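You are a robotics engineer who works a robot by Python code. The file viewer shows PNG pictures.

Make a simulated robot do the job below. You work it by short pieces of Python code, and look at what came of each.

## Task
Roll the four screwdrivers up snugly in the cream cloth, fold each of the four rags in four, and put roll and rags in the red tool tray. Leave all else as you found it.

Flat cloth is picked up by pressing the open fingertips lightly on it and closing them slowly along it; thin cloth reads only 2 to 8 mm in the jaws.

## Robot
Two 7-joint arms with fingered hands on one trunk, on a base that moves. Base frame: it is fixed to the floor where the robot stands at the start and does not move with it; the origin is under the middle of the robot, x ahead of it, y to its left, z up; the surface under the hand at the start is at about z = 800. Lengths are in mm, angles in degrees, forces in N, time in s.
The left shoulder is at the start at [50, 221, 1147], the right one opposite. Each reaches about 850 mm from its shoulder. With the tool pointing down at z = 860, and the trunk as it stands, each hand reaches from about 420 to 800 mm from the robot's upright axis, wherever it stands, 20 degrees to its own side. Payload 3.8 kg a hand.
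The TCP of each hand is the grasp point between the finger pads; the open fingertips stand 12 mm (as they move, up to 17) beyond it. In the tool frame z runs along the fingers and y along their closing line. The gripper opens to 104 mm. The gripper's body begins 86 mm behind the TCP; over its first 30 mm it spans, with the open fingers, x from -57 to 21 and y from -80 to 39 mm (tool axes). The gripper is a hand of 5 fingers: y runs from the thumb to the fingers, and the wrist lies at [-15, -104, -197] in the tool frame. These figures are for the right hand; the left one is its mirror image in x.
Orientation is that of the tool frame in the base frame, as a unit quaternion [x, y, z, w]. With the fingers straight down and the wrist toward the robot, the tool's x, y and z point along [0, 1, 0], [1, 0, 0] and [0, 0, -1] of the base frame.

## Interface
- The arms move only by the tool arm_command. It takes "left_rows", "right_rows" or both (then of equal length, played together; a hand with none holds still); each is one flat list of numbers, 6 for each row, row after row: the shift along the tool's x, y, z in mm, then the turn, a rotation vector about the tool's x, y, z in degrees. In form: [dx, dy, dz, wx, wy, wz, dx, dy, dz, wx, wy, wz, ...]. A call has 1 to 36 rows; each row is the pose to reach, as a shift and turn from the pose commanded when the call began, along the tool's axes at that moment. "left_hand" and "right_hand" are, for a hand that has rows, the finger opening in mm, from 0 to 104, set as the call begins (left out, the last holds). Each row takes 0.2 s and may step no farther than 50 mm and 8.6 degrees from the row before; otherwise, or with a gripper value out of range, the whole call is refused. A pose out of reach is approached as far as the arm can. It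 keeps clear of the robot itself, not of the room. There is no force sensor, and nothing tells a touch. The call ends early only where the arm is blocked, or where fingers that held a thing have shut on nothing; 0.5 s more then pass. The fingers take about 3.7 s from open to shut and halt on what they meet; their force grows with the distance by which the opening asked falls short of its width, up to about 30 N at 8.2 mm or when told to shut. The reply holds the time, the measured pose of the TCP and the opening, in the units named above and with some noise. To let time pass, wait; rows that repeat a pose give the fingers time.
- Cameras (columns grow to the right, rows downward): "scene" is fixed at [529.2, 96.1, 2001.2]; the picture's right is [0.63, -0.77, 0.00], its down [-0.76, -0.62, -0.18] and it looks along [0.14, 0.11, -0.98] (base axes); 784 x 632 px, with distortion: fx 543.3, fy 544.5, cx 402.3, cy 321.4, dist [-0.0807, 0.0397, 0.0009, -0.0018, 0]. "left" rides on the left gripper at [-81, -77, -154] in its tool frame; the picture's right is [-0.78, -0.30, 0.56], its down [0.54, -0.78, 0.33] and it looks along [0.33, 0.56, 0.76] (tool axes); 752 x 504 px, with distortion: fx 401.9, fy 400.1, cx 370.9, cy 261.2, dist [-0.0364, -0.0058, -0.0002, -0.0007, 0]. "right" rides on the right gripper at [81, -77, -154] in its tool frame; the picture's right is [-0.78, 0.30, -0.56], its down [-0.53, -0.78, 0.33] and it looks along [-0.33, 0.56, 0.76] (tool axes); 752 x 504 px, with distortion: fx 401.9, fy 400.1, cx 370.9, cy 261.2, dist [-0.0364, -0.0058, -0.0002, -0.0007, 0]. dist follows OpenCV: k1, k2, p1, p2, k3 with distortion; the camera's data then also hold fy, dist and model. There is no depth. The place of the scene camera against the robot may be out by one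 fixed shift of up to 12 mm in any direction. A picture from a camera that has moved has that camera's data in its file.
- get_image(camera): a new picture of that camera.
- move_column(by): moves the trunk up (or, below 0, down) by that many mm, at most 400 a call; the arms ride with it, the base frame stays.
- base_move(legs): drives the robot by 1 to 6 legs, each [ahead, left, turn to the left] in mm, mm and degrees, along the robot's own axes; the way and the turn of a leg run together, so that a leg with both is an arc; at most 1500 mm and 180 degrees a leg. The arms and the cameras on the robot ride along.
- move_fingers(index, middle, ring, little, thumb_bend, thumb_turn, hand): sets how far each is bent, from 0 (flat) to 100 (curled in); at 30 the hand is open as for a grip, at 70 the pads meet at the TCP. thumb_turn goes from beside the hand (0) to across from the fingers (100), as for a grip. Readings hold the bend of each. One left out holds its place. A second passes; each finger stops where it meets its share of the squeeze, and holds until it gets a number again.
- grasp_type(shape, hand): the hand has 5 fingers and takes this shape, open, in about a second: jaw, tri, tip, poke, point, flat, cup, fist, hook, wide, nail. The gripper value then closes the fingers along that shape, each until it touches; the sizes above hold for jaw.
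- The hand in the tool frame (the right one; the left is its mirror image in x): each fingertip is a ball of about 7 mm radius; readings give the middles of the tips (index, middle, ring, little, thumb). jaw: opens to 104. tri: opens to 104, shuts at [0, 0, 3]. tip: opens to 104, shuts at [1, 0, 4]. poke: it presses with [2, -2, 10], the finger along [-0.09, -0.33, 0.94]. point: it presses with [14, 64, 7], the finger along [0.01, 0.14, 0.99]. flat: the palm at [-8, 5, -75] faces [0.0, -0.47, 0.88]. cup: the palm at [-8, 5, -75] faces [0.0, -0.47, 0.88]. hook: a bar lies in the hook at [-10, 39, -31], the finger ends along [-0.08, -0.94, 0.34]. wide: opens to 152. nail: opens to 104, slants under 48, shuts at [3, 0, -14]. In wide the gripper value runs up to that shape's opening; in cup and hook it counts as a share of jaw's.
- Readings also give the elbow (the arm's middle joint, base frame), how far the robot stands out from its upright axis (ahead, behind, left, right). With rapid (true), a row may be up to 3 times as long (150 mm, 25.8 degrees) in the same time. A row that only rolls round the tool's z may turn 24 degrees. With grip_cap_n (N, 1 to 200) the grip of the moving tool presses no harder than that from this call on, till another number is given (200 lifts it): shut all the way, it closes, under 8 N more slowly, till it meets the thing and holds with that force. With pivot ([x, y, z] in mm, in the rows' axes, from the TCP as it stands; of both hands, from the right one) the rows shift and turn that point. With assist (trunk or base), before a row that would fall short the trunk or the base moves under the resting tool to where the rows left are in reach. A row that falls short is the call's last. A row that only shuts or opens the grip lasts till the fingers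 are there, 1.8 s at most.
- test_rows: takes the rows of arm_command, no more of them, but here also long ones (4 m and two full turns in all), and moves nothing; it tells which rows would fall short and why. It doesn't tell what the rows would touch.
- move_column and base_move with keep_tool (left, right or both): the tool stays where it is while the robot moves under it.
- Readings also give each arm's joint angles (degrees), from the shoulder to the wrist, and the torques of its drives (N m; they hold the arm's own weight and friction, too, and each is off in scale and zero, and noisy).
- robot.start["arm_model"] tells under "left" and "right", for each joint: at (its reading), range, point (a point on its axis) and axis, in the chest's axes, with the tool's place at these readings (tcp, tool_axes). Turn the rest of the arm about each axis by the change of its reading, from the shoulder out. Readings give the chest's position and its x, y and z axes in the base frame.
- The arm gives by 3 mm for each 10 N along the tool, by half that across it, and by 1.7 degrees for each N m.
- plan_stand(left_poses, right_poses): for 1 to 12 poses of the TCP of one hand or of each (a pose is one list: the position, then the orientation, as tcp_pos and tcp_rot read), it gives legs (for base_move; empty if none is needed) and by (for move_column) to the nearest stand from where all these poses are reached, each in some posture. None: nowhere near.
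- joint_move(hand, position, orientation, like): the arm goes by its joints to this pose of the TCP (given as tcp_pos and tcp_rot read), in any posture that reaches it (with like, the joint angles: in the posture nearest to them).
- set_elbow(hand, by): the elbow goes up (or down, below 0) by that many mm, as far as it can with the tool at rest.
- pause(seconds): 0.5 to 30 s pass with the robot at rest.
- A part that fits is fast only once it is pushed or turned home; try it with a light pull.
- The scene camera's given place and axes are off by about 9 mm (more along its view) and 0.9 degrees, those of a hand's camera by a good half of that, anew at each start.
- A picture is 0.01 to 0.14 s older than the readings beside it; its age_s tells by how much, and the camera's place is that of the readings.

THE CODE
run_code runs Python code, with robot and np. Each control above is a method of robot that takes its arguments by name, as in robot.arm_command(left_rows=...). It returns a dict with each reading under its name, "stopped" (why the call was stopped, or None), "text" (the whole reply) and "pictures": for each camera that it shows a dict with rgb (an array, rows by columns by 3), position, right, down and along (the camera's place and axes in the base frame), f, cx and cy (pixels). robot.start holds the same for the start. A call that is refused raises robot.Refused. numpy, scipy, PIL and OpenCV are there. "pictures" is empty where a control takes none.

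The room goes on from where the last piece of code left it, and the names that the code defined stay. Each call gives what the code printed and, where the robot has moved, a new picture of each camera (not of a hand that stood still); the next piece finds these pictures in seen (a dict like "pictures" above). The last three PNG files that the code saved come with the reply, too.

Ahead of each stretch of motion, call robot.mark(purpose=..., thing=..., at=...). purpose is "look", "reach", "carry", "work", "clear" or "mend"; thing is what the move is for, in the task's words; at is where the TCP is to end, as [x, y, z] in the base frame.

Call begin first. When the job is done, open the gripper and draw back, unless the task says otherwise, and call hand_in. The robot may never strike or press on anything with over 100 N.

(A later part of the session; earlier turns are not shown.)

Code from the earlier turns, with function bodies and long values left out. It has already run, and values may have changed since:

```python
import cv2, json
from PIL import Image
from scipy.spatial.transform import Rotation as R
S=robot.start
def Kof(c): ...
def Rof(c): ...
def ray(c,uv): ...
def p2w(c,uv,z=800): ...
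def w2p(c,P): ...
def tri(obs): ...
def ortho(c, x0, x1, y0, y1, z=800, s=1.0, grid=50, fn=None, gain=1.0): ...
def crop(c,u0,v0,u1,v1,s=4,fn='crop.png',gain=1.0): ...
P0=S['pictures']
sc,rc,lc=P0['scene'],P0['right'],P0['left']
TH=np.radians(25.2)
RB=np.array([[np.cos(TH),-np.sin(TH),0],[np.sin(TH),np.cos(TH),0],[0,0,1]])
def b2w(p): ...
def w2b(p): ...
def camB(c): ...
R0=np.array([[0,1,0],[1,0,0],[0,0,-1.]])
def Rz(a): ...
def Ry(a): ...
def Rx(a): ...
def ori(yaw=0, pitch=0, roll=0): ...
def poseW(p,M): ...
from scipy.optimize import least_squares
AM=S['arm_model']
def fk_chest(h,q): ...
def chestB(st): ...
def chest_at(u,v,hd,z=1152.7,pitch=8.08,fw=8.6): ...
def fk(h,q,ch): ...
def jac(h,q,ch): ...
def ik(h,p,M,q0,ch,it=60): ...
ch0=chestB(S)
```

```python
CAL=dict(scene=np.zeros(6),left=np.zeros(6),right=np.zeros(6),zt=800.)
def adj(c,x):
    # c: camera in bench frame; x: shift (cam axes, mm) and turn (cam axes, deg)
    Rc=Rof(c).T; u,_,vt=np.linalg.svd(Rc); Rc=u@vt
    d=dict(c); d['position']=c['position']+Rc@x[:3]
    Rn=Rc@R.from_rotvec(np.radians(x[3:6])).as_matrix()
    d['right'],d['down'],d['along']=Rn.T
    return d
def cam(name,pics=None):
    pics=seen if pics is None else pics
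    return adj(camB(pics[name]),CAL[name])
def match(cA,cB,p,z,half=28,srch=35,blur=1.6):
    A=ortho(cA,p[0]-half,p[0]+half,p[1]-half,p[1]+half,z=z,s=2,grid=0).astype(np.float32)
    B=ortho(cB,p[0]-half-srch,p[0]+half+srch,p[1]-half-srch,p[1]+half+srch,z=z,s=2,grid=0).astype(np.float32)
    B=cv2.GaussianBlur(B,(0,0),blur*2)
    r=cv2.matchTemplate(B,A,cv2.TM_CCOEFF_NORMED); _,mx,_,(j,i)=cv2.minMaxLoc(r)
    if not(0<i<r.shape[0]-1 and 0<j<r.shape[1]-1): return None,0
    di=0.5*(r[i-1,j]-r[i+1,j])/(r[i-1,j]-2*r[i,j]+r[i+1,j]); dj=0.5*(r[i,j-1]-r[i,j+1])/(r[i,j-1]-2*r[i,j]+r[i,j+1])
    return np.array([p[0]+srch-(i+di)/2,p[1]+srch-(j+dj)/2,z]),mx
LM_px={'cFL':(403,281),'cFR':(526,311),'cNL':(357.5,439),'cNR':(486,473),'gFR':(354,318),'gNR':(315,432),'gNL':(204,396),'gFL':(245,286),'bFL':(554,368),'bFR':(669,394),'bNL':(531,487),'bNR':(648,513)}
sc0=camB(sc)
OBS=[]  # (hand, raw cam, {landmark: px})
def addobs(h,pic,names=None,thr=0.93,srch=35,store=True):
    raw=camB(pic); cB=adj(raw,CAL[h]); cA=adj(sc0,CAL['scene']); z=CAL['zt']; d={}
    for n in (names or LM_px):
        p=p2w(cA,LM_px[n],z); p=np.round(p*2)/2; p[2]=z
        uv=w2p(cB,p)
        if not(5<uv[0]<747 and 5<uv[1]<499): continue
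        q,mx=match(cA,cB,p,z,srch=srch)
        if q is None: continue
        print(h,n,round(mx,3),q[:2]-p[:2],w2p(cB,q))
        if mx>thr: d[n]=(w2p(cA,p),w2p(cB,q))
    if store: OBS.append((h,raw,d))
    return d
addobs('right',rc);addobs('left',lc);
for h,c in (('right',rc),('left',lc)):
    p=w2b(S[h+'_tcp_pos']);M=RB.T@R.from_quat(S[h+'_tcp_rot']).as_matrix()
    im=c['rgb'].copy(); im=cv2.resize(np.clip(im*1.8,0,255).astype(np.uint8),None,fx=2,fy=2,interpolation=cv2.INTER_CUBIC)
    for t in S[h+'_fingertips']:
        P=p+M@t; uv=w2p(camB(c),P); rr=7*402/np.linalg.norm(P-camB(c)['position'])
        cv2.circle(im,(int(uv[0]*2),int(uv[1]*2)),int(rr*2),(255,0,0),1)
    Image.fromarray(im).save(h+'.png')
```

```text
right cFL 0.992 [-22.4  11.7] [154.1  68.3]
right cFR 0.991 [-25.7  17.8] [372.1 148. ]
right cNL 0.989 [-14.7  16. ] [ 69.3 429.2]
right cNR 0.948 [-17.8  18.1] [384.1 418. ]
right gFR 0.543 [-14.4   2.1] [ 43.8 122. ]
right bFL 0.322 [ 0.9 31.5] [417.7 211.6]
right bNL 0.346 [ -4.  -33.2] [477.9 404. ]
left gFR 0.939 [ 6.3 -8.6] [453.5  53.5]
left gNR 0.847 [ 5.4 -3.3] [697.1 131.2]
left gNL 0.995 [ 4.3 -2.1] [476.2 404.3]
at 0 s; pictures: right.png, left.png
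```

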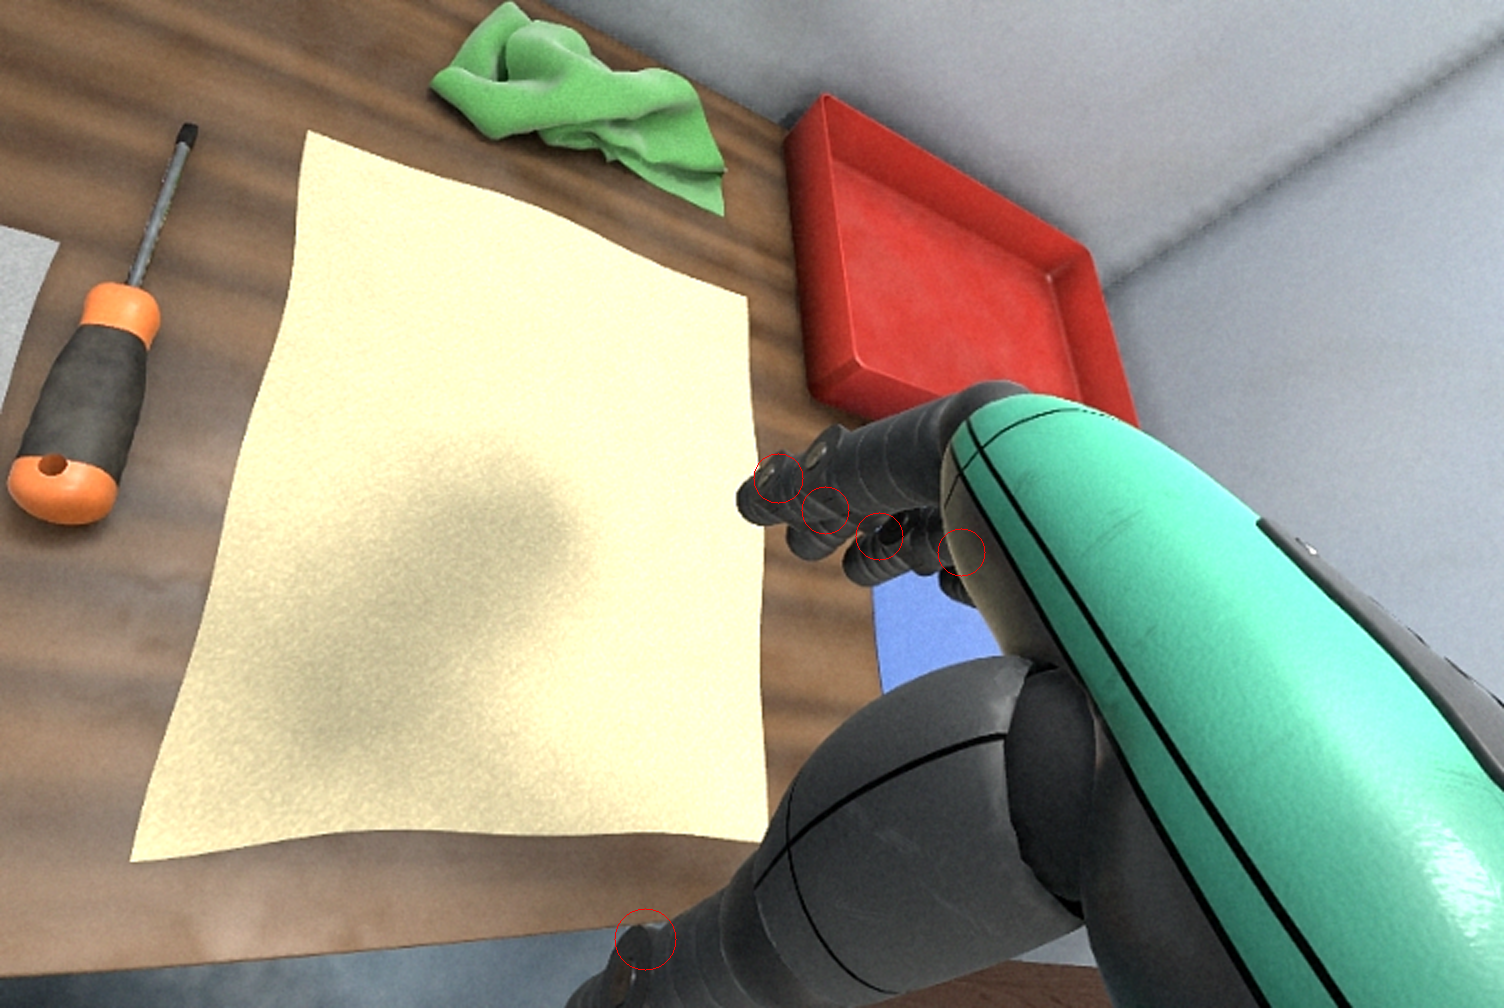

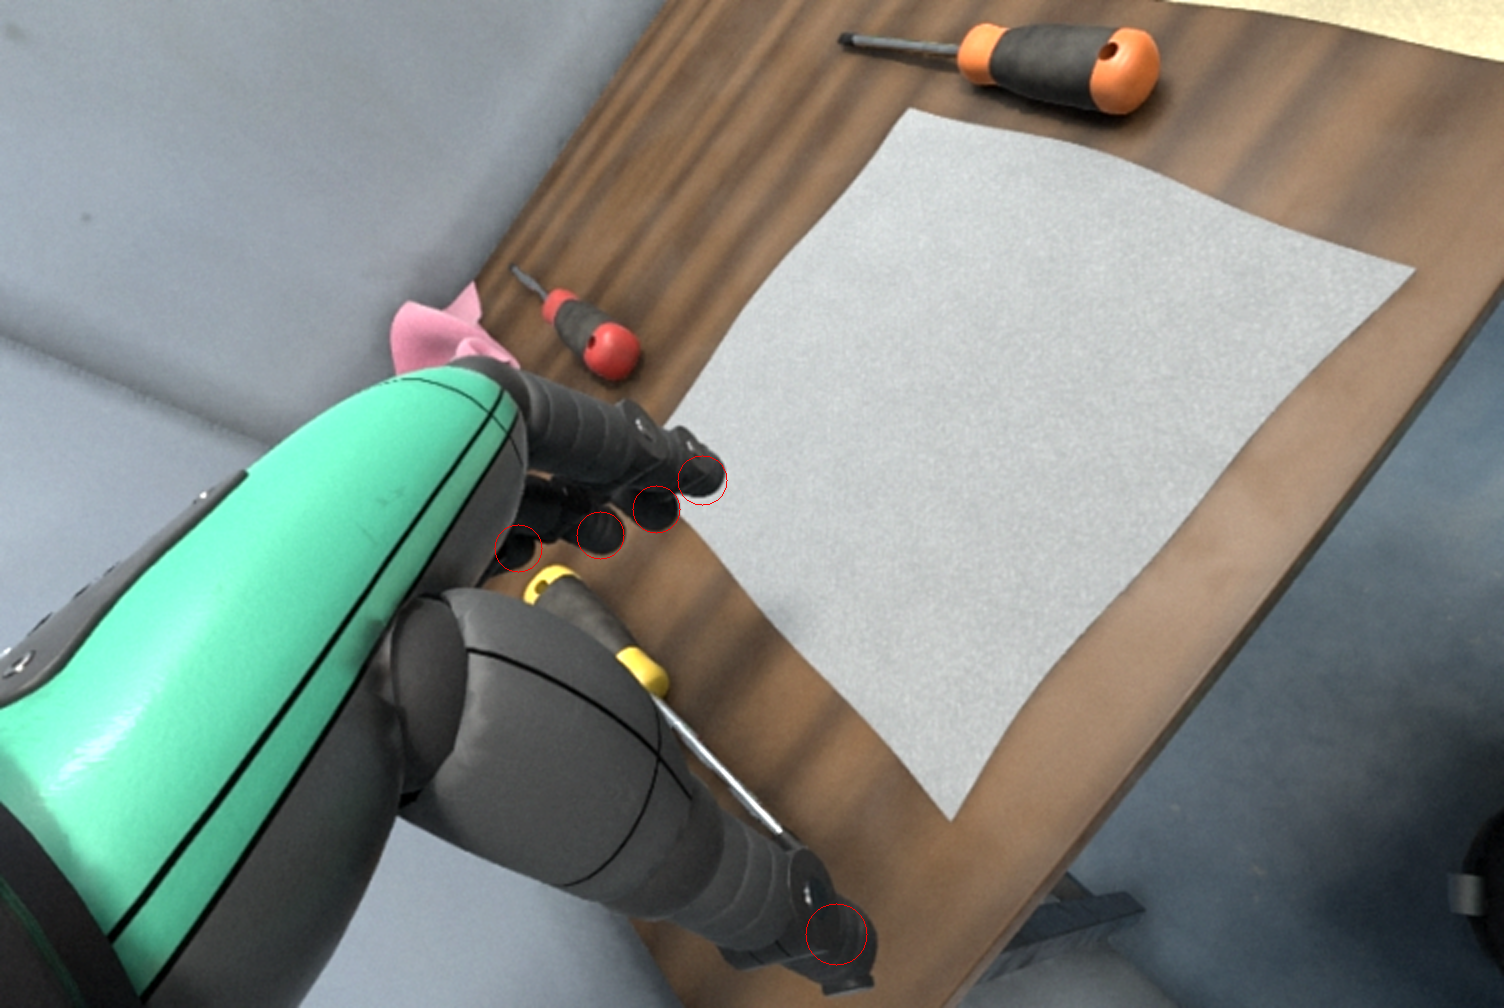

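```python
def toolB(st,h): return w2b(st[h+'_tcp_pos']), RB.T@R.from_quat(st[h+'_tcp_rot']).as_matrix()
TIPS=[]
def addtips(h,pic,st,d):
    p,M=toolB(st,h)
    for i,uv in d.items(): TIPS.append((h,camB(pic),p+M@np.array(st[h+'_fingertips'][i]),np.array(uv,float)))
addtips('right',rc,S,{0:(380.3,250.8),1:(404.8,267.8),2:(433.3,280.8)})
addtips('left',lc,S,{0:(350.3,236.8),1:(327.3,254.3),2:(299.8,266.3),3:(257.8,273.3)})
OBS[1][2]['gNR']=(np.array([315.5,431.5]),np.array([707.3,134.3]))
OBS[0][2]['gFR']=(np.array([354,318.]),np.array([29.5,120.5]))
ZT=[]  # touched heights
def ba(verbose=True):
    n=len(OBS)
    def res(x):
        cal=dict(scene=x[:6],left=x[6:12],right=x[12:18]); zt=x[18]
        r=[x[:3]/np.array([9,9,12]),x[3:6]/0.6,x[6:9]/3.5,x[9:12]/0.4,x[12:15]/3.5,x[15:18]/0.4,[(zt-800)/8]]
        r.append([(zt-z)/1.0 for z in ZT])
        cA=adj(sc0,cal['scene'])
        for k,(h,raw,d) in enumerate(OBS):
            e=x[19+6*k:25+6*k]; r+= [e[:3]/2.2,e[3:]/0.25]
            cB=adj(adj(raw,cal[h]),e)
            for nm,(a,b) in d.items(): r.append((p2w(cA,a,zt)-p2w(cB,b,zt))[:2]/1.3)
        for h,raw,P,uv in TIPS: r.append((w2p(adj(raw,cal[h]),P)-uv)/2.0)
        return np.concatenate(r)
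    x0=np.zeros(19+6*n);x0[18]=800
    s=least_squares(res,x0,loss='soft_l1',f_scale=2.0); x=s.x
    sd=np.sqrt(np.diag(np.linalg.inv(s.jac.T@s.jac)))
    CAL.update(scene=x[:6],left=x[6:12],right=x[12:18],zt=x[18])
    if verbose:
        print('cost',s.cost,len(s.fun)); 
        for k in CAL: print(k,np.round(CAL[k],2).tolist())
        print('sd',sd[:19])
        print(x[19:].reshape(-1,6))
ba()
c=adj(sc0,CAL['scene'])
for n in LM_px: print(n,p2w(c,LM_px[n],CAL['zt']))
cr,cl=cam('right',P0),cam('left',P0)
print('or tip',tri([(c,(378,286)),(cr,(95,62)),(cl,(419,19))]))
print('or hole',tri([(cr,(26.3,232.3)),(cl,(553.5,25))]))
print('or neck',tri([(cr,(67,143)),(cl,(479.5,24.5))]))
print('tray corner',tri([(c,(545.5,345)),(cr,(428,181))]),tri([(c,(570,233)),(cr,(412.5,48))]),tri([(c,(727,271)),(cr,(544,124))]))
ortho(c,350,1100,-900,500,z=CAL['zt'],s=1.1,grid=50,fn='o.png',gain=1.3)
```

```text
cost 11.03510524908712 61
scene [-8.04, 2.32, 12.39, -0.2, 0.06, 0.55]
left [-0.23, -0.72, 1.05, -0.45, 0.15, 0.07]
right [3.59, -4.83, 3.42, 0.49, 0.28, 0.14]
zt 804.89
sd [7.7 7.3 9.  0.4 0.4 0.3 1.5 1.5 2.6 0.4 0.3 0.3 1.4 1.4 2.9 0.3 0.3 0.3 4.7]
[[ 1.8 -0.3  0.9  0.1  0.1  0.1]
 [-0.4  1.5  0.2 -0.3  0.  -0. ]]
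cFL [807.8 -61.  804.9]
cFR [ 806.1 -343.8  804.9]
cNL [448.2 -48.1 804.9]
cNR [ 443.2 -331.   804.9]
gFR [700.5  24.6 804.9]
gNR [440.7  44.2 804.9]
gNL [456.4 300.3 804.9]
gFL [713.4 281.9 804.9]
bFL [ 696.1 -429.3  804.9]
bFR [ 699.6 -691.3  804.9]
bNL [ 436.7 -430.9  804.9]
bNR [ 440.1 -688.2  804.9]
or tip (array([780.6,  -9.1, 813.1]), [array([-0.6,  0.3]), array([ 2.3, -1. ]), array([0.2, 0.9])])
or hole (array([580.8,   2.4, 843. ]), [array([-0.2, -0.9]), array([0.8, 0.1])])
or neck (array([675.5,  -4.4, 823.5]), [array([-0.4, -1.7]), array([1.3, 0.3])])
tray corner (array([ 732. , -388.5,  858.3]), [array([-0.2, -0.3]), array([0.3, 0.4])]) (array([ 988.1, -397.3,  854.8]), [array([0.4, 0.4]), array([-0.6, -0.7])]) (array([ 990.1, -756.9,  853.6]), [array([0., 0.]), array([-0., -0.])])
at 0 s; pictures: o.png
```

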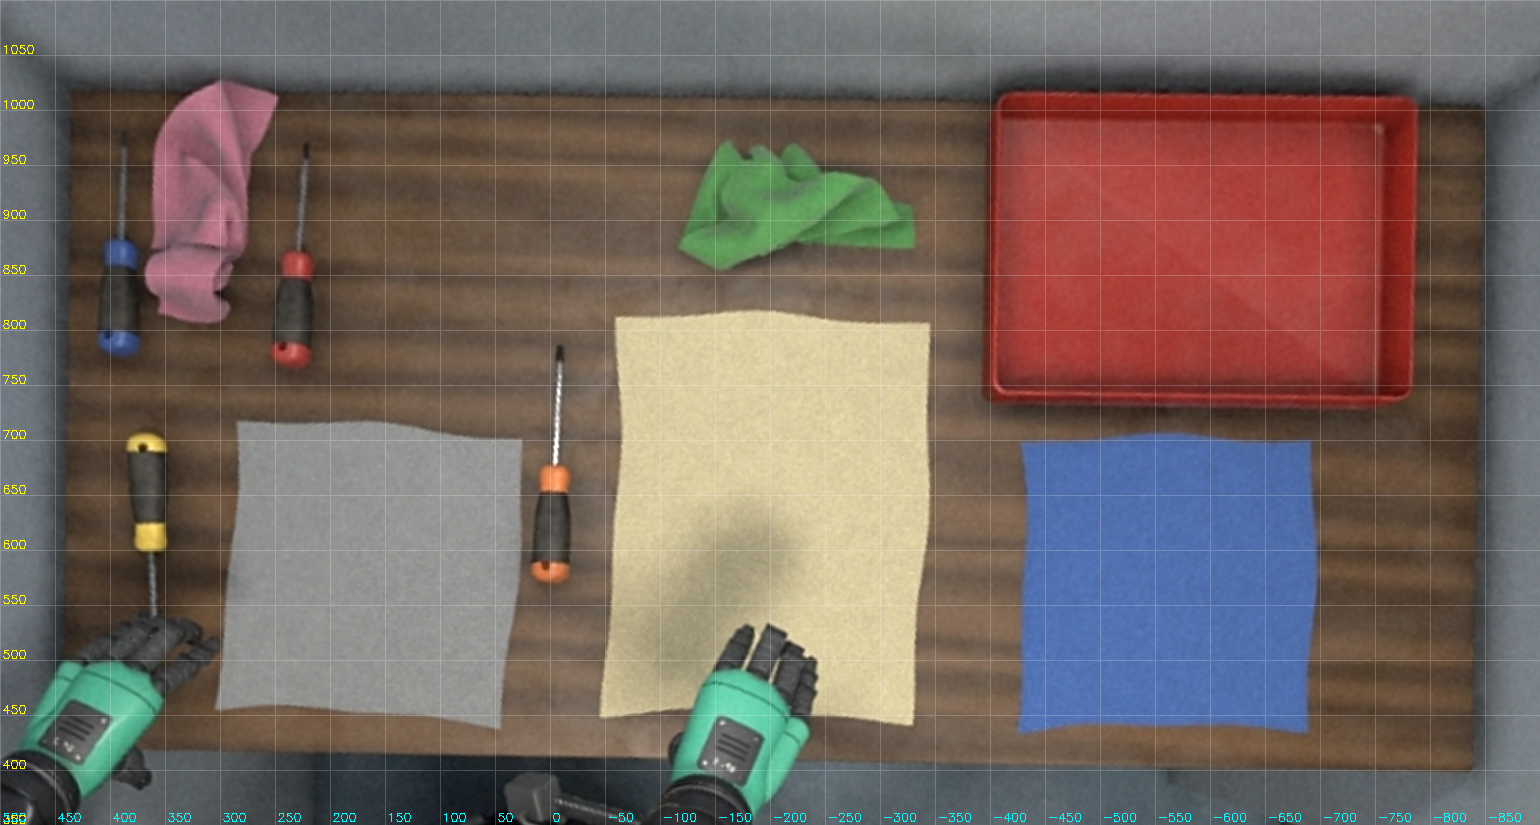

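```python
from scipy.spatial.transform import Slerp
from scipy.ndimage import gaussian_filter1d
ST=S
CMD={h:toolB(S,h) for h in ('left','right')}
def sync(h=None):
    for k in ([h] if h else ('left','right')): CMD[k]=toolB(ST,k)
def upd(r):
    global ST
    d=dict(ST); d.update({k:v for k,v in r.items()}); ST=d; return r
def W(p,M=None,v=42,w=7.5,n=None): return dict(p=np.array(p,float),M=M,v=v,w=w,n=n)
def seglen(start,wps):
    p,M=start; out=[]
    for k in wps:
        M2=M if k['M'] is None else k['M']
        a=np.degrees(np.linalg.norm(R.from_matrix(M2@M.T).as_rotvec()))
        out.append(k['n'] if k['n'] else max(np.linalg.norm(k['p']-p)/k['v'],a/k['w'],1e-3)); p,M=k['p'],M2
    return np.array(out)
def path(start,wps,L=None,N=None,sig=0.6):
    L=seglen(start,wps) if L is None else L
    T=np.r_[0,np.cumsum(L)]; P=[start[0]];Ms=[start[1]]
    for k in wps: P.append(k['p']); Ms.append(Ms[-1] if k['M'] is None else k['M'])
    P=np.array(P); pad=1.0 if sig>0.3 else 0
    if N is None: N=int(np.ceil(T[-1]+pad-1e-6))
    T=T*(N-pad)/T[-1]+pad/2
    t=np.arange(-40,N*10+41)/10.; tc=np.clip(t,T[0],T[-1])
    X=np.stack([np.interp(tc,T,P[:,i]) for i in range(3)],1)
    Q=Slerp(T,R.from_matrix(Ms))(tc).as_quat()
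    for i in range(1,len(Q)):
        if Q[i]@Q[i-1]<0: Q[i]*=-1
    if sig>0:
        X=gaussian_filter1d(X,sig*10,axis=0,mode='nearest');Q=gaussian_filter1d(Q,sig*10,axis=0,mode='nearest')
    out=[(X[40+10*i],R.from_quat(Q[40+10*i]).as_matrix()) for i in range(1,N+1)]
    out[-1]=(P[-1],Ms[-1]); return out
def rows(start,ps):
    p0,M0=start; o=[]
    for p,M in ps: o+=list(M0.T@(p-p0))+list(np.degrees(R.from_matrix(M0.T@M).as_rotvec()))
    return [float(round(x,3)) for x in o]
def mkpaths(L,Rr,sig=0.6,start=None):
    start=start or CMD
    d={h:w for h,w in (('left',L),('right',Rr)) if w}
    ls={h:seglen(start[h],w) for h,w in d.items()}
    if len(d)==2 and len(L)==len(Rr):
        m=np.maximum(ls['left'],ls['right']); ls={h:m for h in d}
    N=int(np.ceil(max(l.sum() for l in ls.values())+(1.0 if sig>0.3 else 0)-1e-6))
    return {h:path(start[h],d[h],ls[h],N,sig) for h in d}
def simarm(h,ps,q=None,ch=None,every=3,show=True):
    q=np.array(ST[h+'_joint angles']) if q is None else q; ch=ch or chestB(ST)
    for i,(p,M) in enumerate(ps):
        q,ep,er,pts=ik(h,p,M,q,ch)
        if show and (i%every==0 or i==len(ps)-1 or ep>2): print(h,i,p,'q',q.round(),'err',round(ep,1),round(er,1),'elb',pts[3].round(),'wr',pts[5].round())
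    return q
def ypr(M):
    e=R.from_matrix(M@R0.T).as_euler('ZYX',degrees=True); return np.array([e[0],-e[1],e[2]])
def rep(hs=('left','right')):
    for h in hs:
        p,M=toolB(ST,h)
        print(h,'p',p,'dev',p-CMD[h][0],'ypr',ypr(M),'w',ST[h+'_gripper_width'],'elb',w2b(ST[h+'_elbow']).round(),'q',np.round(ST[h+'_joint angles']))
    x,y,hd=ST['robot x, y, heading']
    print('t',ST['time_s'],'base',w2b([x,y,0])[:2],round(hd-25.2,1),'chest',w2b(ST['chest position']),'stopped',ST['stopped'])
def play(ps,lh=None,rh=None,test=False,quiet=False,**kw):
    N=len(next(iter(ps.values())))
    for a in range(0,N,36):
        args={h+'_rows':rows(CMD[h],ps[h][a:a+36]) for h in ps}
        if test:
            print(N,'rows:',robot.test_rows(**args)['text']); return
        if a==0:
            if lh is not None: args['left_hand']=lh
            if rh is not None: args['right_hand']=rh
        r=upd(robot.arm_command(**args,**kw))
        if r['stopped']:
            print('STOPPED',r['text']); 
            for h in ps: sync(h)
            rep(); raise RuntimeError('stopped')
        for h in ps: CMD[h]=ps[h][a:a+36][-1]
    if not quiet: rep(tuple(ps))
    return r
def go(L=None,Rr=None,lh=None,rh=None,sig=0.6,test=False,**kw):
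    ps=mkpaths(L,Rr,sig)
    if test:
        for h in ps: simarm(h,ps[h])
    return play(ps,lh,rh,test,**kw)
def mark(purpose,thing,p): robot.mark(purpose=purpose,thing=thing,at=[float(round(x)) for x in b2w(p)])
def baseB():
    x,y,hd=ST['robot x, y, heading']; return np.r_[w2b([x,y,0])[:2],hd-25.2]
def drive(u,v,hd,keep=None):
    b=baseB(); d=Rz(b[2]).T@np.array([u-b[0],v-b[1],0]); t=np.radians(hd-b[2])
    print('leg',d[:2],hd-b[2])
    kw=dict(keep_tool=keep) if keep else {}
    r=upd(robot.base_move(legs=[[float(d[0]),float(d[1]),float(hd-b[2])]],**kw))
    if r['stopped']: print(r['text'])
    sync(); rep(); return r
rep()
go(L=[W([640,340,930],ori(90))],test=True)
```

```text
left p [468.  274.1 962.8] dev [0. 0. 0.] ypr [-25.3   0.2  -0.1] w 103.8 elb [146. 378. 932.] q [ -16.   34.   61.  137.   65. -100.   -6.]
right p [ 473.  -155.1 1028.4] dev [0. 0. 0.] ypr [-25.4  -0.5  -0.2] w 103.8 elb [ 188. -392. 1178.] q [ 104.   16.  -82.  101. -120.   94.  -98.]
t 0.0 base [2.9 0.8] -25.4 chest [   9.9   -4.6 1152.7] stopped None
left 0 [474.1 276.5 961.6] q [-16.  34.  60. 137.  62. -99.  -2.] err 0.0 0.0 elb [147. 378. 932.] wr [ 381.  329. 1158.]
left 3 [505.6 288.5 955.6] q [-14.  37.  53. 136.  47. -98.  18.] err 0.0 0.0 elb [163. 384. 939.] wr [ 401.  304. 1153.]
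left 6 [537.9 300.9 949.5] q [ -10.   43.   43.  131.   32. -102.   39.] err 0.0 0.0 elb [195. 390. 952.] wr [ 435.  277. 1146.]
left 9 [570.1 313.2 943.3] q [  -1.   50.   31.  122.   23. -110.   60.] err 0.0 0.0 elb [238. 391. 970.] wr [ 483.  253. 1140.]
left 12 [602.4 325.6 937.2] q [   7.   69.   12.  109.   34. -112.   91.] err 0.1 0.0 elb [ 281.  415. 1047.] wr [ 544.  237. 1134.]
left 15 [633.9 337.7 931.2] q [  52.   77.  -40.   91.   47. -113.  112.] err 0.0 0.0 elb [ 328.  399. 1101.] wr [ 612.  235. 1128.]
left 16 [640. 340. 930.] q [  63.   76.  -51.   88.   49. -113.  116.] err 0.0 0.0 elb [ 336.  393. 1109.] wr [ 625.  236. 1127.]
17 rows: every row is in reach
left fingertips at the last pose, as now bent (base frame): [[415.0, 635.0, 927.0], [399.0, 629.0, 926.0], [383.0, 622.0, 930.0], [371.0, 613.0, 949.0], [459.0, 526.0, 928.0]]
at 0 s; pictures: scene
```

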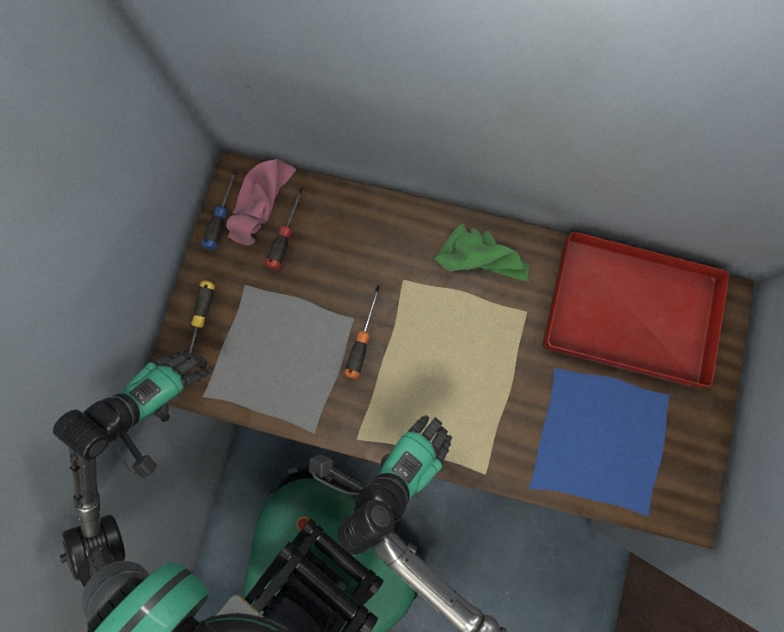

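```python
mark('reach','screwdrivers',[595,194,963])
drive(130,-80,baseB()[2])
print(ST['stands out'])
```

```text
leg [149.5 -18.5] 0.0
left p [595.6 192.5 962.5] dev [0. 0. 0.] ypr [-25.4   0.2  -0.1] w 103.8 elb [273. 297. 932.] q [ -16.   34.   61.  137.   65. -100.   -6.]
right p [ 599.4 -236.5 1028. ] dev [0. 0. 0.] ypr [-25.4  -0.5  -0.2] w 103.8 elb [ 313. -473. 1178.] q [ 104.   16.  -82.  101. -120.   94.  -98.]
t 2.2 base [124.3 -84.4] -25.1 chest [ 136.9  -85.4 1152.6] stopped None
[570.0, 340.0, 510.0, 330.0]
at 2 s; pictures: scene, right, left
```

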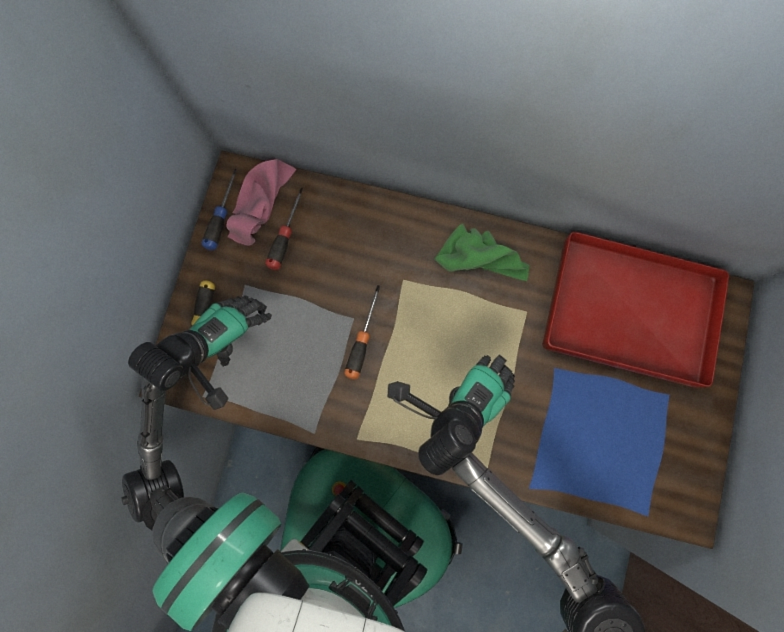

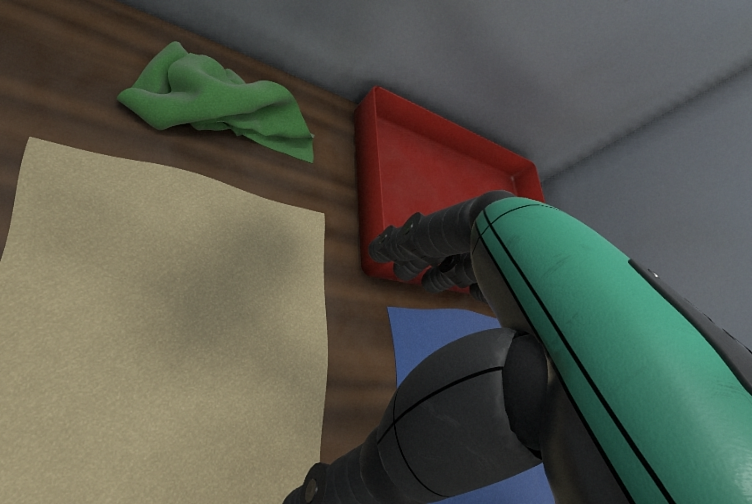

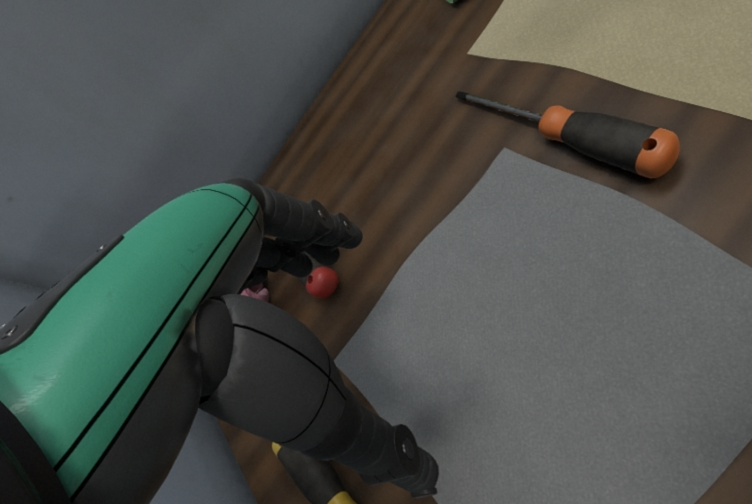

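```python
def baseB():
    p,M=chestB(ST); hd=np.degrees(np.arctan2(-M[0,1],M[1,1]))
    return np.r_[(p-Rz(hd)@np.array([FW,0,0]))[:2],hd]
FW=10.9
P1=dict(seen)
addobs('right',seen['right'],srch=15,thr=0.9);addobs('left',seen['left'],srch=15,thr=0.9);ba()
c=adj(sc0,CAL['scene']); zt=CAL['zt']
SD={'or':[(352.5,372),(363,338),(378,286)],'ye':[(207,287),(198,321)],'bl':[(209.5,243),(220.5,212),(235,170)],'re':[(273,263),(285.5,231),(301.5,188)]}
for k,v in SD.items(): print(k,p2w(c,v[:2],zt+17))
print(baseB())
go(L=[W([650,335,900],ori(88))],Rr=[W([640,-20,930],ori(70)),W([635,0,890],ori(87))],test=True)
```

```text
right cFL 0.909 [-2.   1.8] [ 30.9 140.2]
right cFR 0.993 [-2.5  3.9] [323.2 213.1]
right bFL 0.965 [-1.7  4. ] [387.5 307.5]
left cFL 0.99 [ 2.  -4.5] [470.   52.7]
left gFR 0.903 [ 2.9 -4.1] [503.6 146.7]
left gFL 0.902 [ 2.4 -4.4] [335.8 361.8]
cost 12.531417335433204 85
scene [-7.05, 1.55, 16.72, -0.26, 0.02, 0.64]
left [-0.12, -0.87, 1.11, -0.51, 0.12, 0.13]
right [3.39, -4.92, 4.14, 0.48, 0.36, 0.2]
zt 805.32
sd [7.5 7.2 7.3 0.4 0.3 0.3 1.5 1.4 2.5 0.3 0.3 0.3 1.4 1.4 2.7 0.3 0.3 0.3 4. ]
[[ 1.4 -0.3  1.2  0.1  0.1  0.1]
 [-0.3  0.5  0.7 -0.2  0.1  0. ]
 [ 1.1 -0.3 -0.1  0.   0.1  0. ]
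 [-0.   1.9 -0.5 -0.1 -0.   0. ]]
or [[583.5  -4.3 822.3]
 [659.8  -8.1 822.3]]
ye [[689.  356.6 822.3]
 [611.2 353.4 822.3]]
bl [[787.5 381.4 822.3]
 [863.6 378.9 822.3]]
re [[775.7 228.  822.3]
 [853.8 221.2 822.3]]
[127.  -80.7 -25.3]
left 0 [597.5 197.6 960.3] q [-16.  33.  61. 137.  63. -99.  -3.] err 0.0 0.0 elb [270. 296. 931.] wr [ 505.  250. 1157.]
left 3 [607.5 223.7 948.8] q [-17.  31.  59. 139.  48. -98.  13.] err 0.0 0.0 elb [262. 292. 927.] wr [ 503.  240. 1146.]
left 6 [617.7 250.4 937.1] q [ -17.   32.   54.  138.   33. -101.   30.] err 0.0 0.0 elb [266. 292. 927.] wr [ 514.  228. 1134.]
left 9 [627.9 277.1 925.4] q [ -14.   35.   49.  134.   20. -107.   47.] err 0.0 0.0 elb [284. 293. 929.] wr [ 540.  219. 1123.]
left 12 [638.1 303.8 913.7] q [ -19.   46.   45.  126.   20. -112.   72.] err 0.0 0.0 elb [302. 328. 969.] wr [ 577.  217. 1111.]
left 15 [648.1 329.9 902.2] q [ -36.   64.   49.  116.   38. -112.  105.] err 0.0 0.0 elb [ 328.  370. 1057.] wr [ 622.  228. 1099.]
left 16 [650. 335. 900.] q [ -39.   67.   49.  113.   41. -112.  110.] err 0.0 0.0 elb [ 335.  372. 1069.] wr [ 631.  231. 1097.]
right 0 [ 601.1 -227.5 1023.9] q [ 103.   16.  -83.  101. -120.   92. -101.] err 0.0 0.0 elb [ 316. -472. 1175.] wr [ 500. -204. 1222.]
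right 3 [ 609.9 -180.7 1002.7] q [ 100.   14.  -83.  100. -119.   79. -117.] err 0.0 0.0 elb [ 322. -464. 1160.] wr [ 507. -194. 1201.]
right 6 [ 618.9 -132.9  981.1] q [  97.   10.  -84.   94. -115.   68. -138.] err 0.0 0.0 elb [ 333. -447. 1143.] wr [ 527. -183. 1179.]
right 9 [627.8 -85.  959.4] q [  93.    3.  -83.   84. -105.   60. -164.] err 0.0 0.0 elb [ 348. -415. 1125.] wr [ 560. -165. 1157.]
right 10 [630.8 -69.1 952.2] q [ 113.    2. -107.   81.  -81.   40. -168.] err 37.1 7.0 elb [ 343. -408. 1216.] wr [ 574. -182. 1151.]
right 11 [633.8 -53.2 945. ] q [ 104.    7.  -96.   81.  -96.   47. -168.] err 97.7 17.5 elb [ 339. -434. 1174.] wr [ 582. -213. 1154.]
right 12 [636.7 -37.3 937.7] q [ 107.   11.  -99.   82.  -96.   44. -168.] err 158.5 27.5 elb [ 327. -451. 1190.] wr [ 583. -245. 1161.]
right 13 [638.7 -22.8 928.7] q [ 112.   15. -103.   84.  -98.   40. -168.] err 214.0 36.5 elb [ 314. -466. 1208.] wr [ 576. -271. 1171.]
right 14 [638.  -12.5 914.7] q [ 120.   17. -111.   88.  -98.   33. -168.] err 263.2 44.1 elb [ 296. -472. 1246.] wr [ 563. -290. 1186.]
right 15 [636.2  -4.7 899.4] q [ 131.   17. -120.   92.  -98.   24. -168.] err 303.3 50.3 elb [ 278. -463. 1290.] wr [ 550. -298. 1206.]
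right 16 [635.   0. 890.] q [ 138.   14. -126.   93.  -98.   16. -168.] err 322.1 53.5 elb [ 268. -447. 1318.] wr [ 543. -295. 1220.]
17 rows: right hand would fall short: row 12, 13, 14, 15, 16, 17 (row 12: joint 7 at its end (1 is at the shoulder); short by 19.0 mm and 8.0 degrees; another posture of the arm reaches the last pose; with assist the robot looks for a place from which the rows are in reach)
left fingertips at the last pose, as now bent (base frame): [[427.0, 635.0, 897.0], [411.0, 630.0, 896.0], [395.0, 624.0, 900.0], [383.0, 615.0, 920.0], [468.0, 525.0, 899.0]]
right fingertips at the last pose, as now bent (base frame): [[547.0, 322.0, 888.0], [562.0, 329.0, 887.0], [578.0, 336.0, 891.0], [592.0, 339.0, 910.0], [596.0, 216.0, 889.0]]
at 2 s; pictures: scene
```

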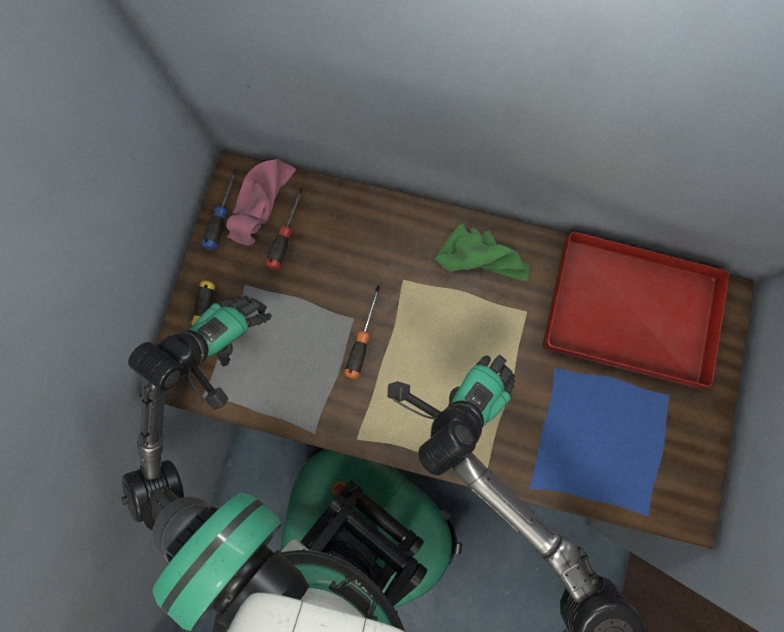

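```python
def ik2(h,p,M,ch,q0,el=None,wq=1.0,qref=None):
    rg=np.array(AM[h]['range']); mid=rg.mean(1); half=(rg[:,1]-rg[:,0])/2
    def f(q):
        pp,MM,pts,_=fk(h,q,ch)
        r=[(pp-p)*2,np.degrees(R.from_matrix(MM@M.T).as_rotvec())*4,wq*((q-mid)/half)**3]
        if el is not None: r.append((pts[3]-el)*0.02)
        if qref is not None: r.append((q-qref)*0.02)
        return np.concatenate(r)
    s=least_squares(f,np.clip(q0,rg[:,0]+1,rg[:,1]-1),bounds=(rg[:,0],rg[:,1]),max_nfev=60)
    pp,MM,pts,_=fk(h,s.x,ch)
    return s.x,np.linalg.norm(pp-p),s.cost,pts
def fam(h,p,M,ch,n=8,seed=0):
    rs=np.random.RandomState(seed); rg=np.array(AM[h]['range']); out=[]
    for i in range(n):
        q,e,cst,pts=ik2(h,np.array(p,float),M,ch,rg.mean(1)+(rs.rand(7)-.5)*(rg[:,1]-rg[:,0])*0.7)
        if e<1 and not any(np.abs(q-o[0]).max()<15 for o in out): out.append((q,cst,pts))
    for q,cst,pts in sorted(out,key=lambda o:o[1]): print(h,q.round(),round(cst,2),'elb',pts[3].round())
    return out
ch=chestB(ST)
print('R orange');fam('right',[635,0,900],ori(87),ch)
print('R place');fam('right',[570,-130,830],ori(0),ch)
ch2=chest_at(20,-190,0)
print('R fold');fam('right',[460,-320,815],ori(0),ch2)
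print('L fold');fam('left',[460,-60,815],ori(0),ch2)
print('L yellow');fam('left',[650,355,825],ori(90),ch);
```

```text
R orange
right [ 87. -23. -82.  41. 104. -67. -55.] 0.57 elb [ 368. -283. 1103.]
right [ 91. -23. -89.  41. -67.  64. 124.] 0.61 elb [ 369. -285. 1116.]
R place
right [ 61.   9. -78. 102.  23. -83.  60.] 0.12 elb [ 288. -418.  977.]
right [ 33.  -4. -54. 102.  -1. -88.  32.] 0.22 elb [ 221. -319.  891.]
right [  94.    7. -106.  102. -136.   67.  -95.] 0.31 elb [ 338. -435. 1119.]
R fold
right [ 30.  44. -45. 128.  17. -85.  56.] 0.19 elb [ 170. -599.  946.]
right [  9.  15. -21. 128.  -1. -89.  25.] 0.23 elb [  98. -476.  863.]
right [ 109.   49. -127.  128.   35.  -63.  100.] 0.36 elb [ 279. -615. 1169.]
right [  65.   56.  -82.  128. -152.   76. -102.] 0.51 elb [ 228. -637. 1049.]
right [  42.   51.  -57.  128. -158.   82. -115.] 0.62 elb [ 194. -621.  985.]
right [ -0. -22.  -7. 128. 160.  83. 172.] 1.56 elb [  58. -300.  876.]
L fold
left [ 29.  44. -44. 128.  17. -85.  56.] 0.19 elb [169. 218. 945.]
left [  9.  15. -21. 128.  -1. -89.  25.] 0.23 elb [ 98.  96. 863.]
left [ 109.   49. -127.  128.   35.  -63.  100.] 0.36 elb [ 278.  234. 1169.]
left [  66.   56.  -83.  128. -152.   76. -102.] 0.51 elb [ 229.  257. 1051.]
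left [  41.   50.  -56.  128. -159.   82. -115.] 0.63 elb [193. 240. 983.]
left [ -0. -22.  -7. 128. 160.  83. 172.] 1.56 elb [ 58. -80. 876.]
L yellow
left [   3.  115.  -38.  107. -107.   67.  -42.] 0.1 elb [ 412.  331. 1251.]
left [ 25. 107. -51. 107.  65. -77. 134.] 0.17 elb [ 388.  357. 1213.]
left [ -5. 120. -35. 107.  77. -62. 139.] 0.22 elb [ 426.  312. 1269.]
left [ 29.   2.  54. 107. -47. -95.  44.] 0.23 elb [391.  79. 882.]
left [  39.   -4.   62.  107.  124.   87. -142.] 0.46 elb [416.  35. 903.]
at 2 s; pictures: none, as the robot has not moved
```

```python
for pt in (0,10):
  for z in (900,824):
    q,e,cs,pts=ik2('right',np.array([628,-6,z]),ori(87,pt),ch,[87,-20,-82,41,104,-67,-55]);print(pt,z,q.round(),round(e,1),pts[3].round())
for P,M in (([650,335,900],ori(90)),([650,355,824],ori(90)),([650,355,824],ori(90,10)),([798,381,824],ori(90,12)),([600,-250,824],ori(0))):
  for ev in (80,150,220,290):
    q,e,cs,pts=ik2('left',np.array(P),M,ch,[20,15,45,107,-30,-95,44],el=np.array([380,ev,900]));print(P,q.round(),round(e,1),pts[3].round())
```

```text
0 900 [ 86. -20. -81.  46. 102. -67. -53.] 0.0 [ 367. -299. 1098.]
0 824 [ 78. -23. -82.  39.  97. -64. -60.] 0.0 [ 358. -280. 1061.]
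10 900 [ 81. -14. -77.  52. 105. -63. -57.] 0.0 [ 361. -325. 1074.]
10 824 [ 73. -17. -78.  43. 102. -61. -66.] 0.0 [ 351. -305. 1040.]
[650, 335, 900] [  33.    7.   48.  113.  -51. -107.   39.] 0.0 [417.  88. 895.]
[650, 335, 900] [  24.   16.   43.  113.  -38. -115.   48.] 0.0 [395. 148. 888.]
[650, 335, 900] [  24.   16.   43.  113.  -38. -115.   48.] 0.0 [395. 148. 888.]
[650, 335, 900] [  24.   16.   43.  113.  -38. -115.   48.] 0.0 [395. 148. 888.]
[650, 355, 824] [ 29.   2.  55. 107. -47. -95.  44.] 0.0 [391.  78. 882.]
[650, 355, 824] [  18.   11.   47.  107.  -34. -103.   54.] 0.0 [363. 140. 873.]
[650, 355, 824] [   7.   23.   40.  107.  -18. -110.   67.] 0.0 [338. 209. 885.]
[650, 355, 824] [  -3.   34.   35.  107.   -2. -112.   81.] 0.0 [324. 268. 915.]
[650, 355, 824] [ 26.  -1.  50. 108. -55. -89.  50.] 0.0 [370.  69. 874.]
[650, 355, 824] [  14.   10.   41.  108.  -42. -100.   59.] 0.0 [345. 138. 867.]
[650, 355, 824] [   4.   23.   34.  108.  -26. -108.   72.] 0.0 [327. 213. 884.]
[650, 355, 824] [  -5.   35.   29.  108.  -11. -112.   85.] 0.0 [321. 272. 918.]
[798, 381, 824] [ 45.  19.  42.  65. -58. -83.  65.] 0.0 [479. 122. 946.]
[798, 381, 824] [ 39.  27.  30.  65. -42. -90.  71.] 0.0 [466. 165. 943.]
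[798, 381, 824] [ 34.  36.  17.  65. -26. -95.  79.] 0.0 [458. 207. 953.]
[798, 381, 824] [ 32.  45.   6.  65. -12. -98.  86.] 0.0 [455. 239. 971.]
[600, -250, 824] [  32.    7.  -41.  106.  -13. -103.   60.] 0.0 [400.  51. 890.]
[600, -250, 824] [  36.   11.  -45.  106.   -7. -104.   65.] 0.0 [422.  62. 900.]
[600, -250, 824] [  39.   14.  -49.  106.   -3. -105.   69.] 0.0 [438.  70. 911.]
[600, -250, 824] [  42.   16.  -52.  106.    1. -105.   73.] 0.0 [451.  75. 920.]
at 2 s; pictures: none, as the robot has not moved
```

```python
def jsim(h,q1,q0=None,ch=None,n=10):
    q0=np.array(ST[h+'_joint angles']) if q0 is None else np.array(q0); ch=ch or chestB(ST)
    for t in np.linspace(0,1,n+1):
        p,M,pts,_=fk(h,q0+(np.array(q1)-q0)*t,ch)
        print(round(t,1),'tcp',p.round(),'cam',(p+M@np.array([81 if h=='right' else -81,-77,-154])).round(),'el',pts[3].round(),'wr',pts[5].round())
qR=ik2('right',np.array([630,-6,895]),ori(87,5),ch,[87,-20,-82,41,104,-67,-55])[0];print(qR);jsim('right',qR)
qL=ik2('left',np.array([650,350,880]),ori(92,8),ch,[20,15,45,107,-30,-95,44],el=np.array([380,160,900]))[0];print(qL);jsim('left',qL)
```

```text
[ 83.6 -17.4 -79.5  48.  103.4 -64.8 -55.8]
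0.0 tcp [ 599. -236. 1028.] cam [ 566. -130. 1183.] el [ 315. -473. 1178.] wr [ 500. -205. 1227.]
0.1 tcp [ 573. -128. 1012.] cam [ 574. -106. 1201.] el [ 325. -459. 1168.] wr [ 521. -199. 1218.]
0.2 tcp [ 555.  -33. 1052.] cam [ 598. -102. 1223.] el [ 334. -445. 1158.] wr [ 541. -193. 1207.]
0.3 tcp [ 568.   27. 1126.] cam [ 636. -117. 1231.] el [ 342. -430. 1148.] wr [ 559. -186. 1195.]
0.4 tcp [ 623.   39. 1198.] cam [ 675. -143. 1210.] el [ 349. -414. 1138.] wr [ 576. -179. 1182.]
0.5 tcp [ 705.   12. 1226.] cam [ 699. -166. 1161.] el [ 355. -398. 1128.] wr [ 591. -171. 1168.]
0.6 tcp [ 781.  -32. 1193.] cam [ 698. -174. 1098.] el [ 359. -381. 1119.] wr [ 604. -163. 1152.]
0.7 tcp [ 819.  -67. 1106.] cam [ 669. -163. 1041.] el [ 363. -364. 1109.] wr [ 616. -155. 1136.]
0.8 tcp [ 801.  -73. 1001.] cam [ 622. -138. 1010.] el [ 364. -346. 1100.] wr [ 625. -146. 1119.]
0.9 tcp [729. -48. 920.] cam [ 575. -110. 1013.] el [ 365. -328. 1092.] wr [ 633. -137. 1101.]
1.0 tcp [630.  -6. 895.] cam [ 544.  -92. 1042.] el [ 365. -310. 1084.] wr [ 639. -128. 1082.]
[  18.4   15.4   40.1  110.9  -41.2 -109.6   54.5]
0.0 tcp [595. 192. 963.] cam [ 490.  153. 1117.] el [273. 297. 932.] wr [ 507.  251. 1160.]
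0.1 tcp [613. 220. 951.] cam [ 523.  158. 1107.] el [281. 285. 922.] wr [ 517.  258. 1149.]
0.2 tcp [627. 245. 939.] cam [ 555.  167. 1096.] el [289. 272. 912.] wr [ 528.  264. 1138.]
0.3 tcp [638. 269. 926.] cam [ 587.  178. 1085.] el [298. 259. 904.] wr [ 540.  267. 1127.]
0.4 tcp [646. 290. 913.] cam [ 617.  191. 1073.] el [307. 245. 897.] wr [ 552.  267. 1115.]
0.5 tcp [650. 308. 901.] cam [ 645.  204. 1061.] el [317. 231. 891.] wr [ 566.  265. 1104.]
0.6 tcp [653. 323. 891.] cam [ 669.  218. 1049.] el [328. 216. 886.] wr [ 579.  261. 1093.]
0.7 tcp [654. 335. 883.] cam [ 690.  231. 1038.] el [339. 201. 882.] wr [ 594.  254. 1083.]
0.8 tcp [653. 343. 878.] cam [ 708.  242. 1029.] el [350. 185. 880.] wr [ 609.  245. 1074.]
0.9 tcp [652. 348. 877.] cam [ 723.  250. 1024.] el [361. 170. 879.] wr [ 624.  233. 1067.]
1.0 tcp [650. 350. 880.] cam [ 734.  255. 1022.] el [373. 154. 879.] wr [ 640.  219. 1061.]
at 2 s; pictures: none, as the robot has not moved
```

```python
def jmove(h,p,M,like):
    ps=poseW(p,M)
    r=upd(robot.joint_move(hand=h,position=ps[:3],orientation=ps[3:],like=[float(x) for x in like]))
    if r['stopped']: print(r['text']); sync(h)
    else: CMD[h]=(np.array(p,float),M)
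    rep((h,)); return r
mark('reach','yellow screwdriver',[650,345,885])
jmove('left',[650,345,885],ori(92,8),qL)
mark('reach','orange screwdriver',[630,-6,895])
jmove('right',[630,-6,895],ori(87,5),qR)
```

```text
left p [650.2 344.6 884.3] dev [ 0.2 -0.4 -0.7] ypr [92.1  8.3  0. ] w 103.8 elb [376. 146. 879.] q [  20.   14.   40.  112.  -43. -110.   53.]
t 4.9 base [124.3 -84.4] -25.1 chest [ 136.6  -85.2 1152.2] stopped None
right p [630.2  -5.4 895. ] dev [0.2 0.6 0. ] ypr [86.8  5.   0.1] w 103.8 elb [ 364. -311. 1086.] q [ 84. -17. -80.  48. 104. -64. -56.]
t 10.2 base [124.3 -84.4] -25.1 chest [ 136.1  -84.8 1152.5] stopped None
at 10 s; pictures: scene, right, left
```

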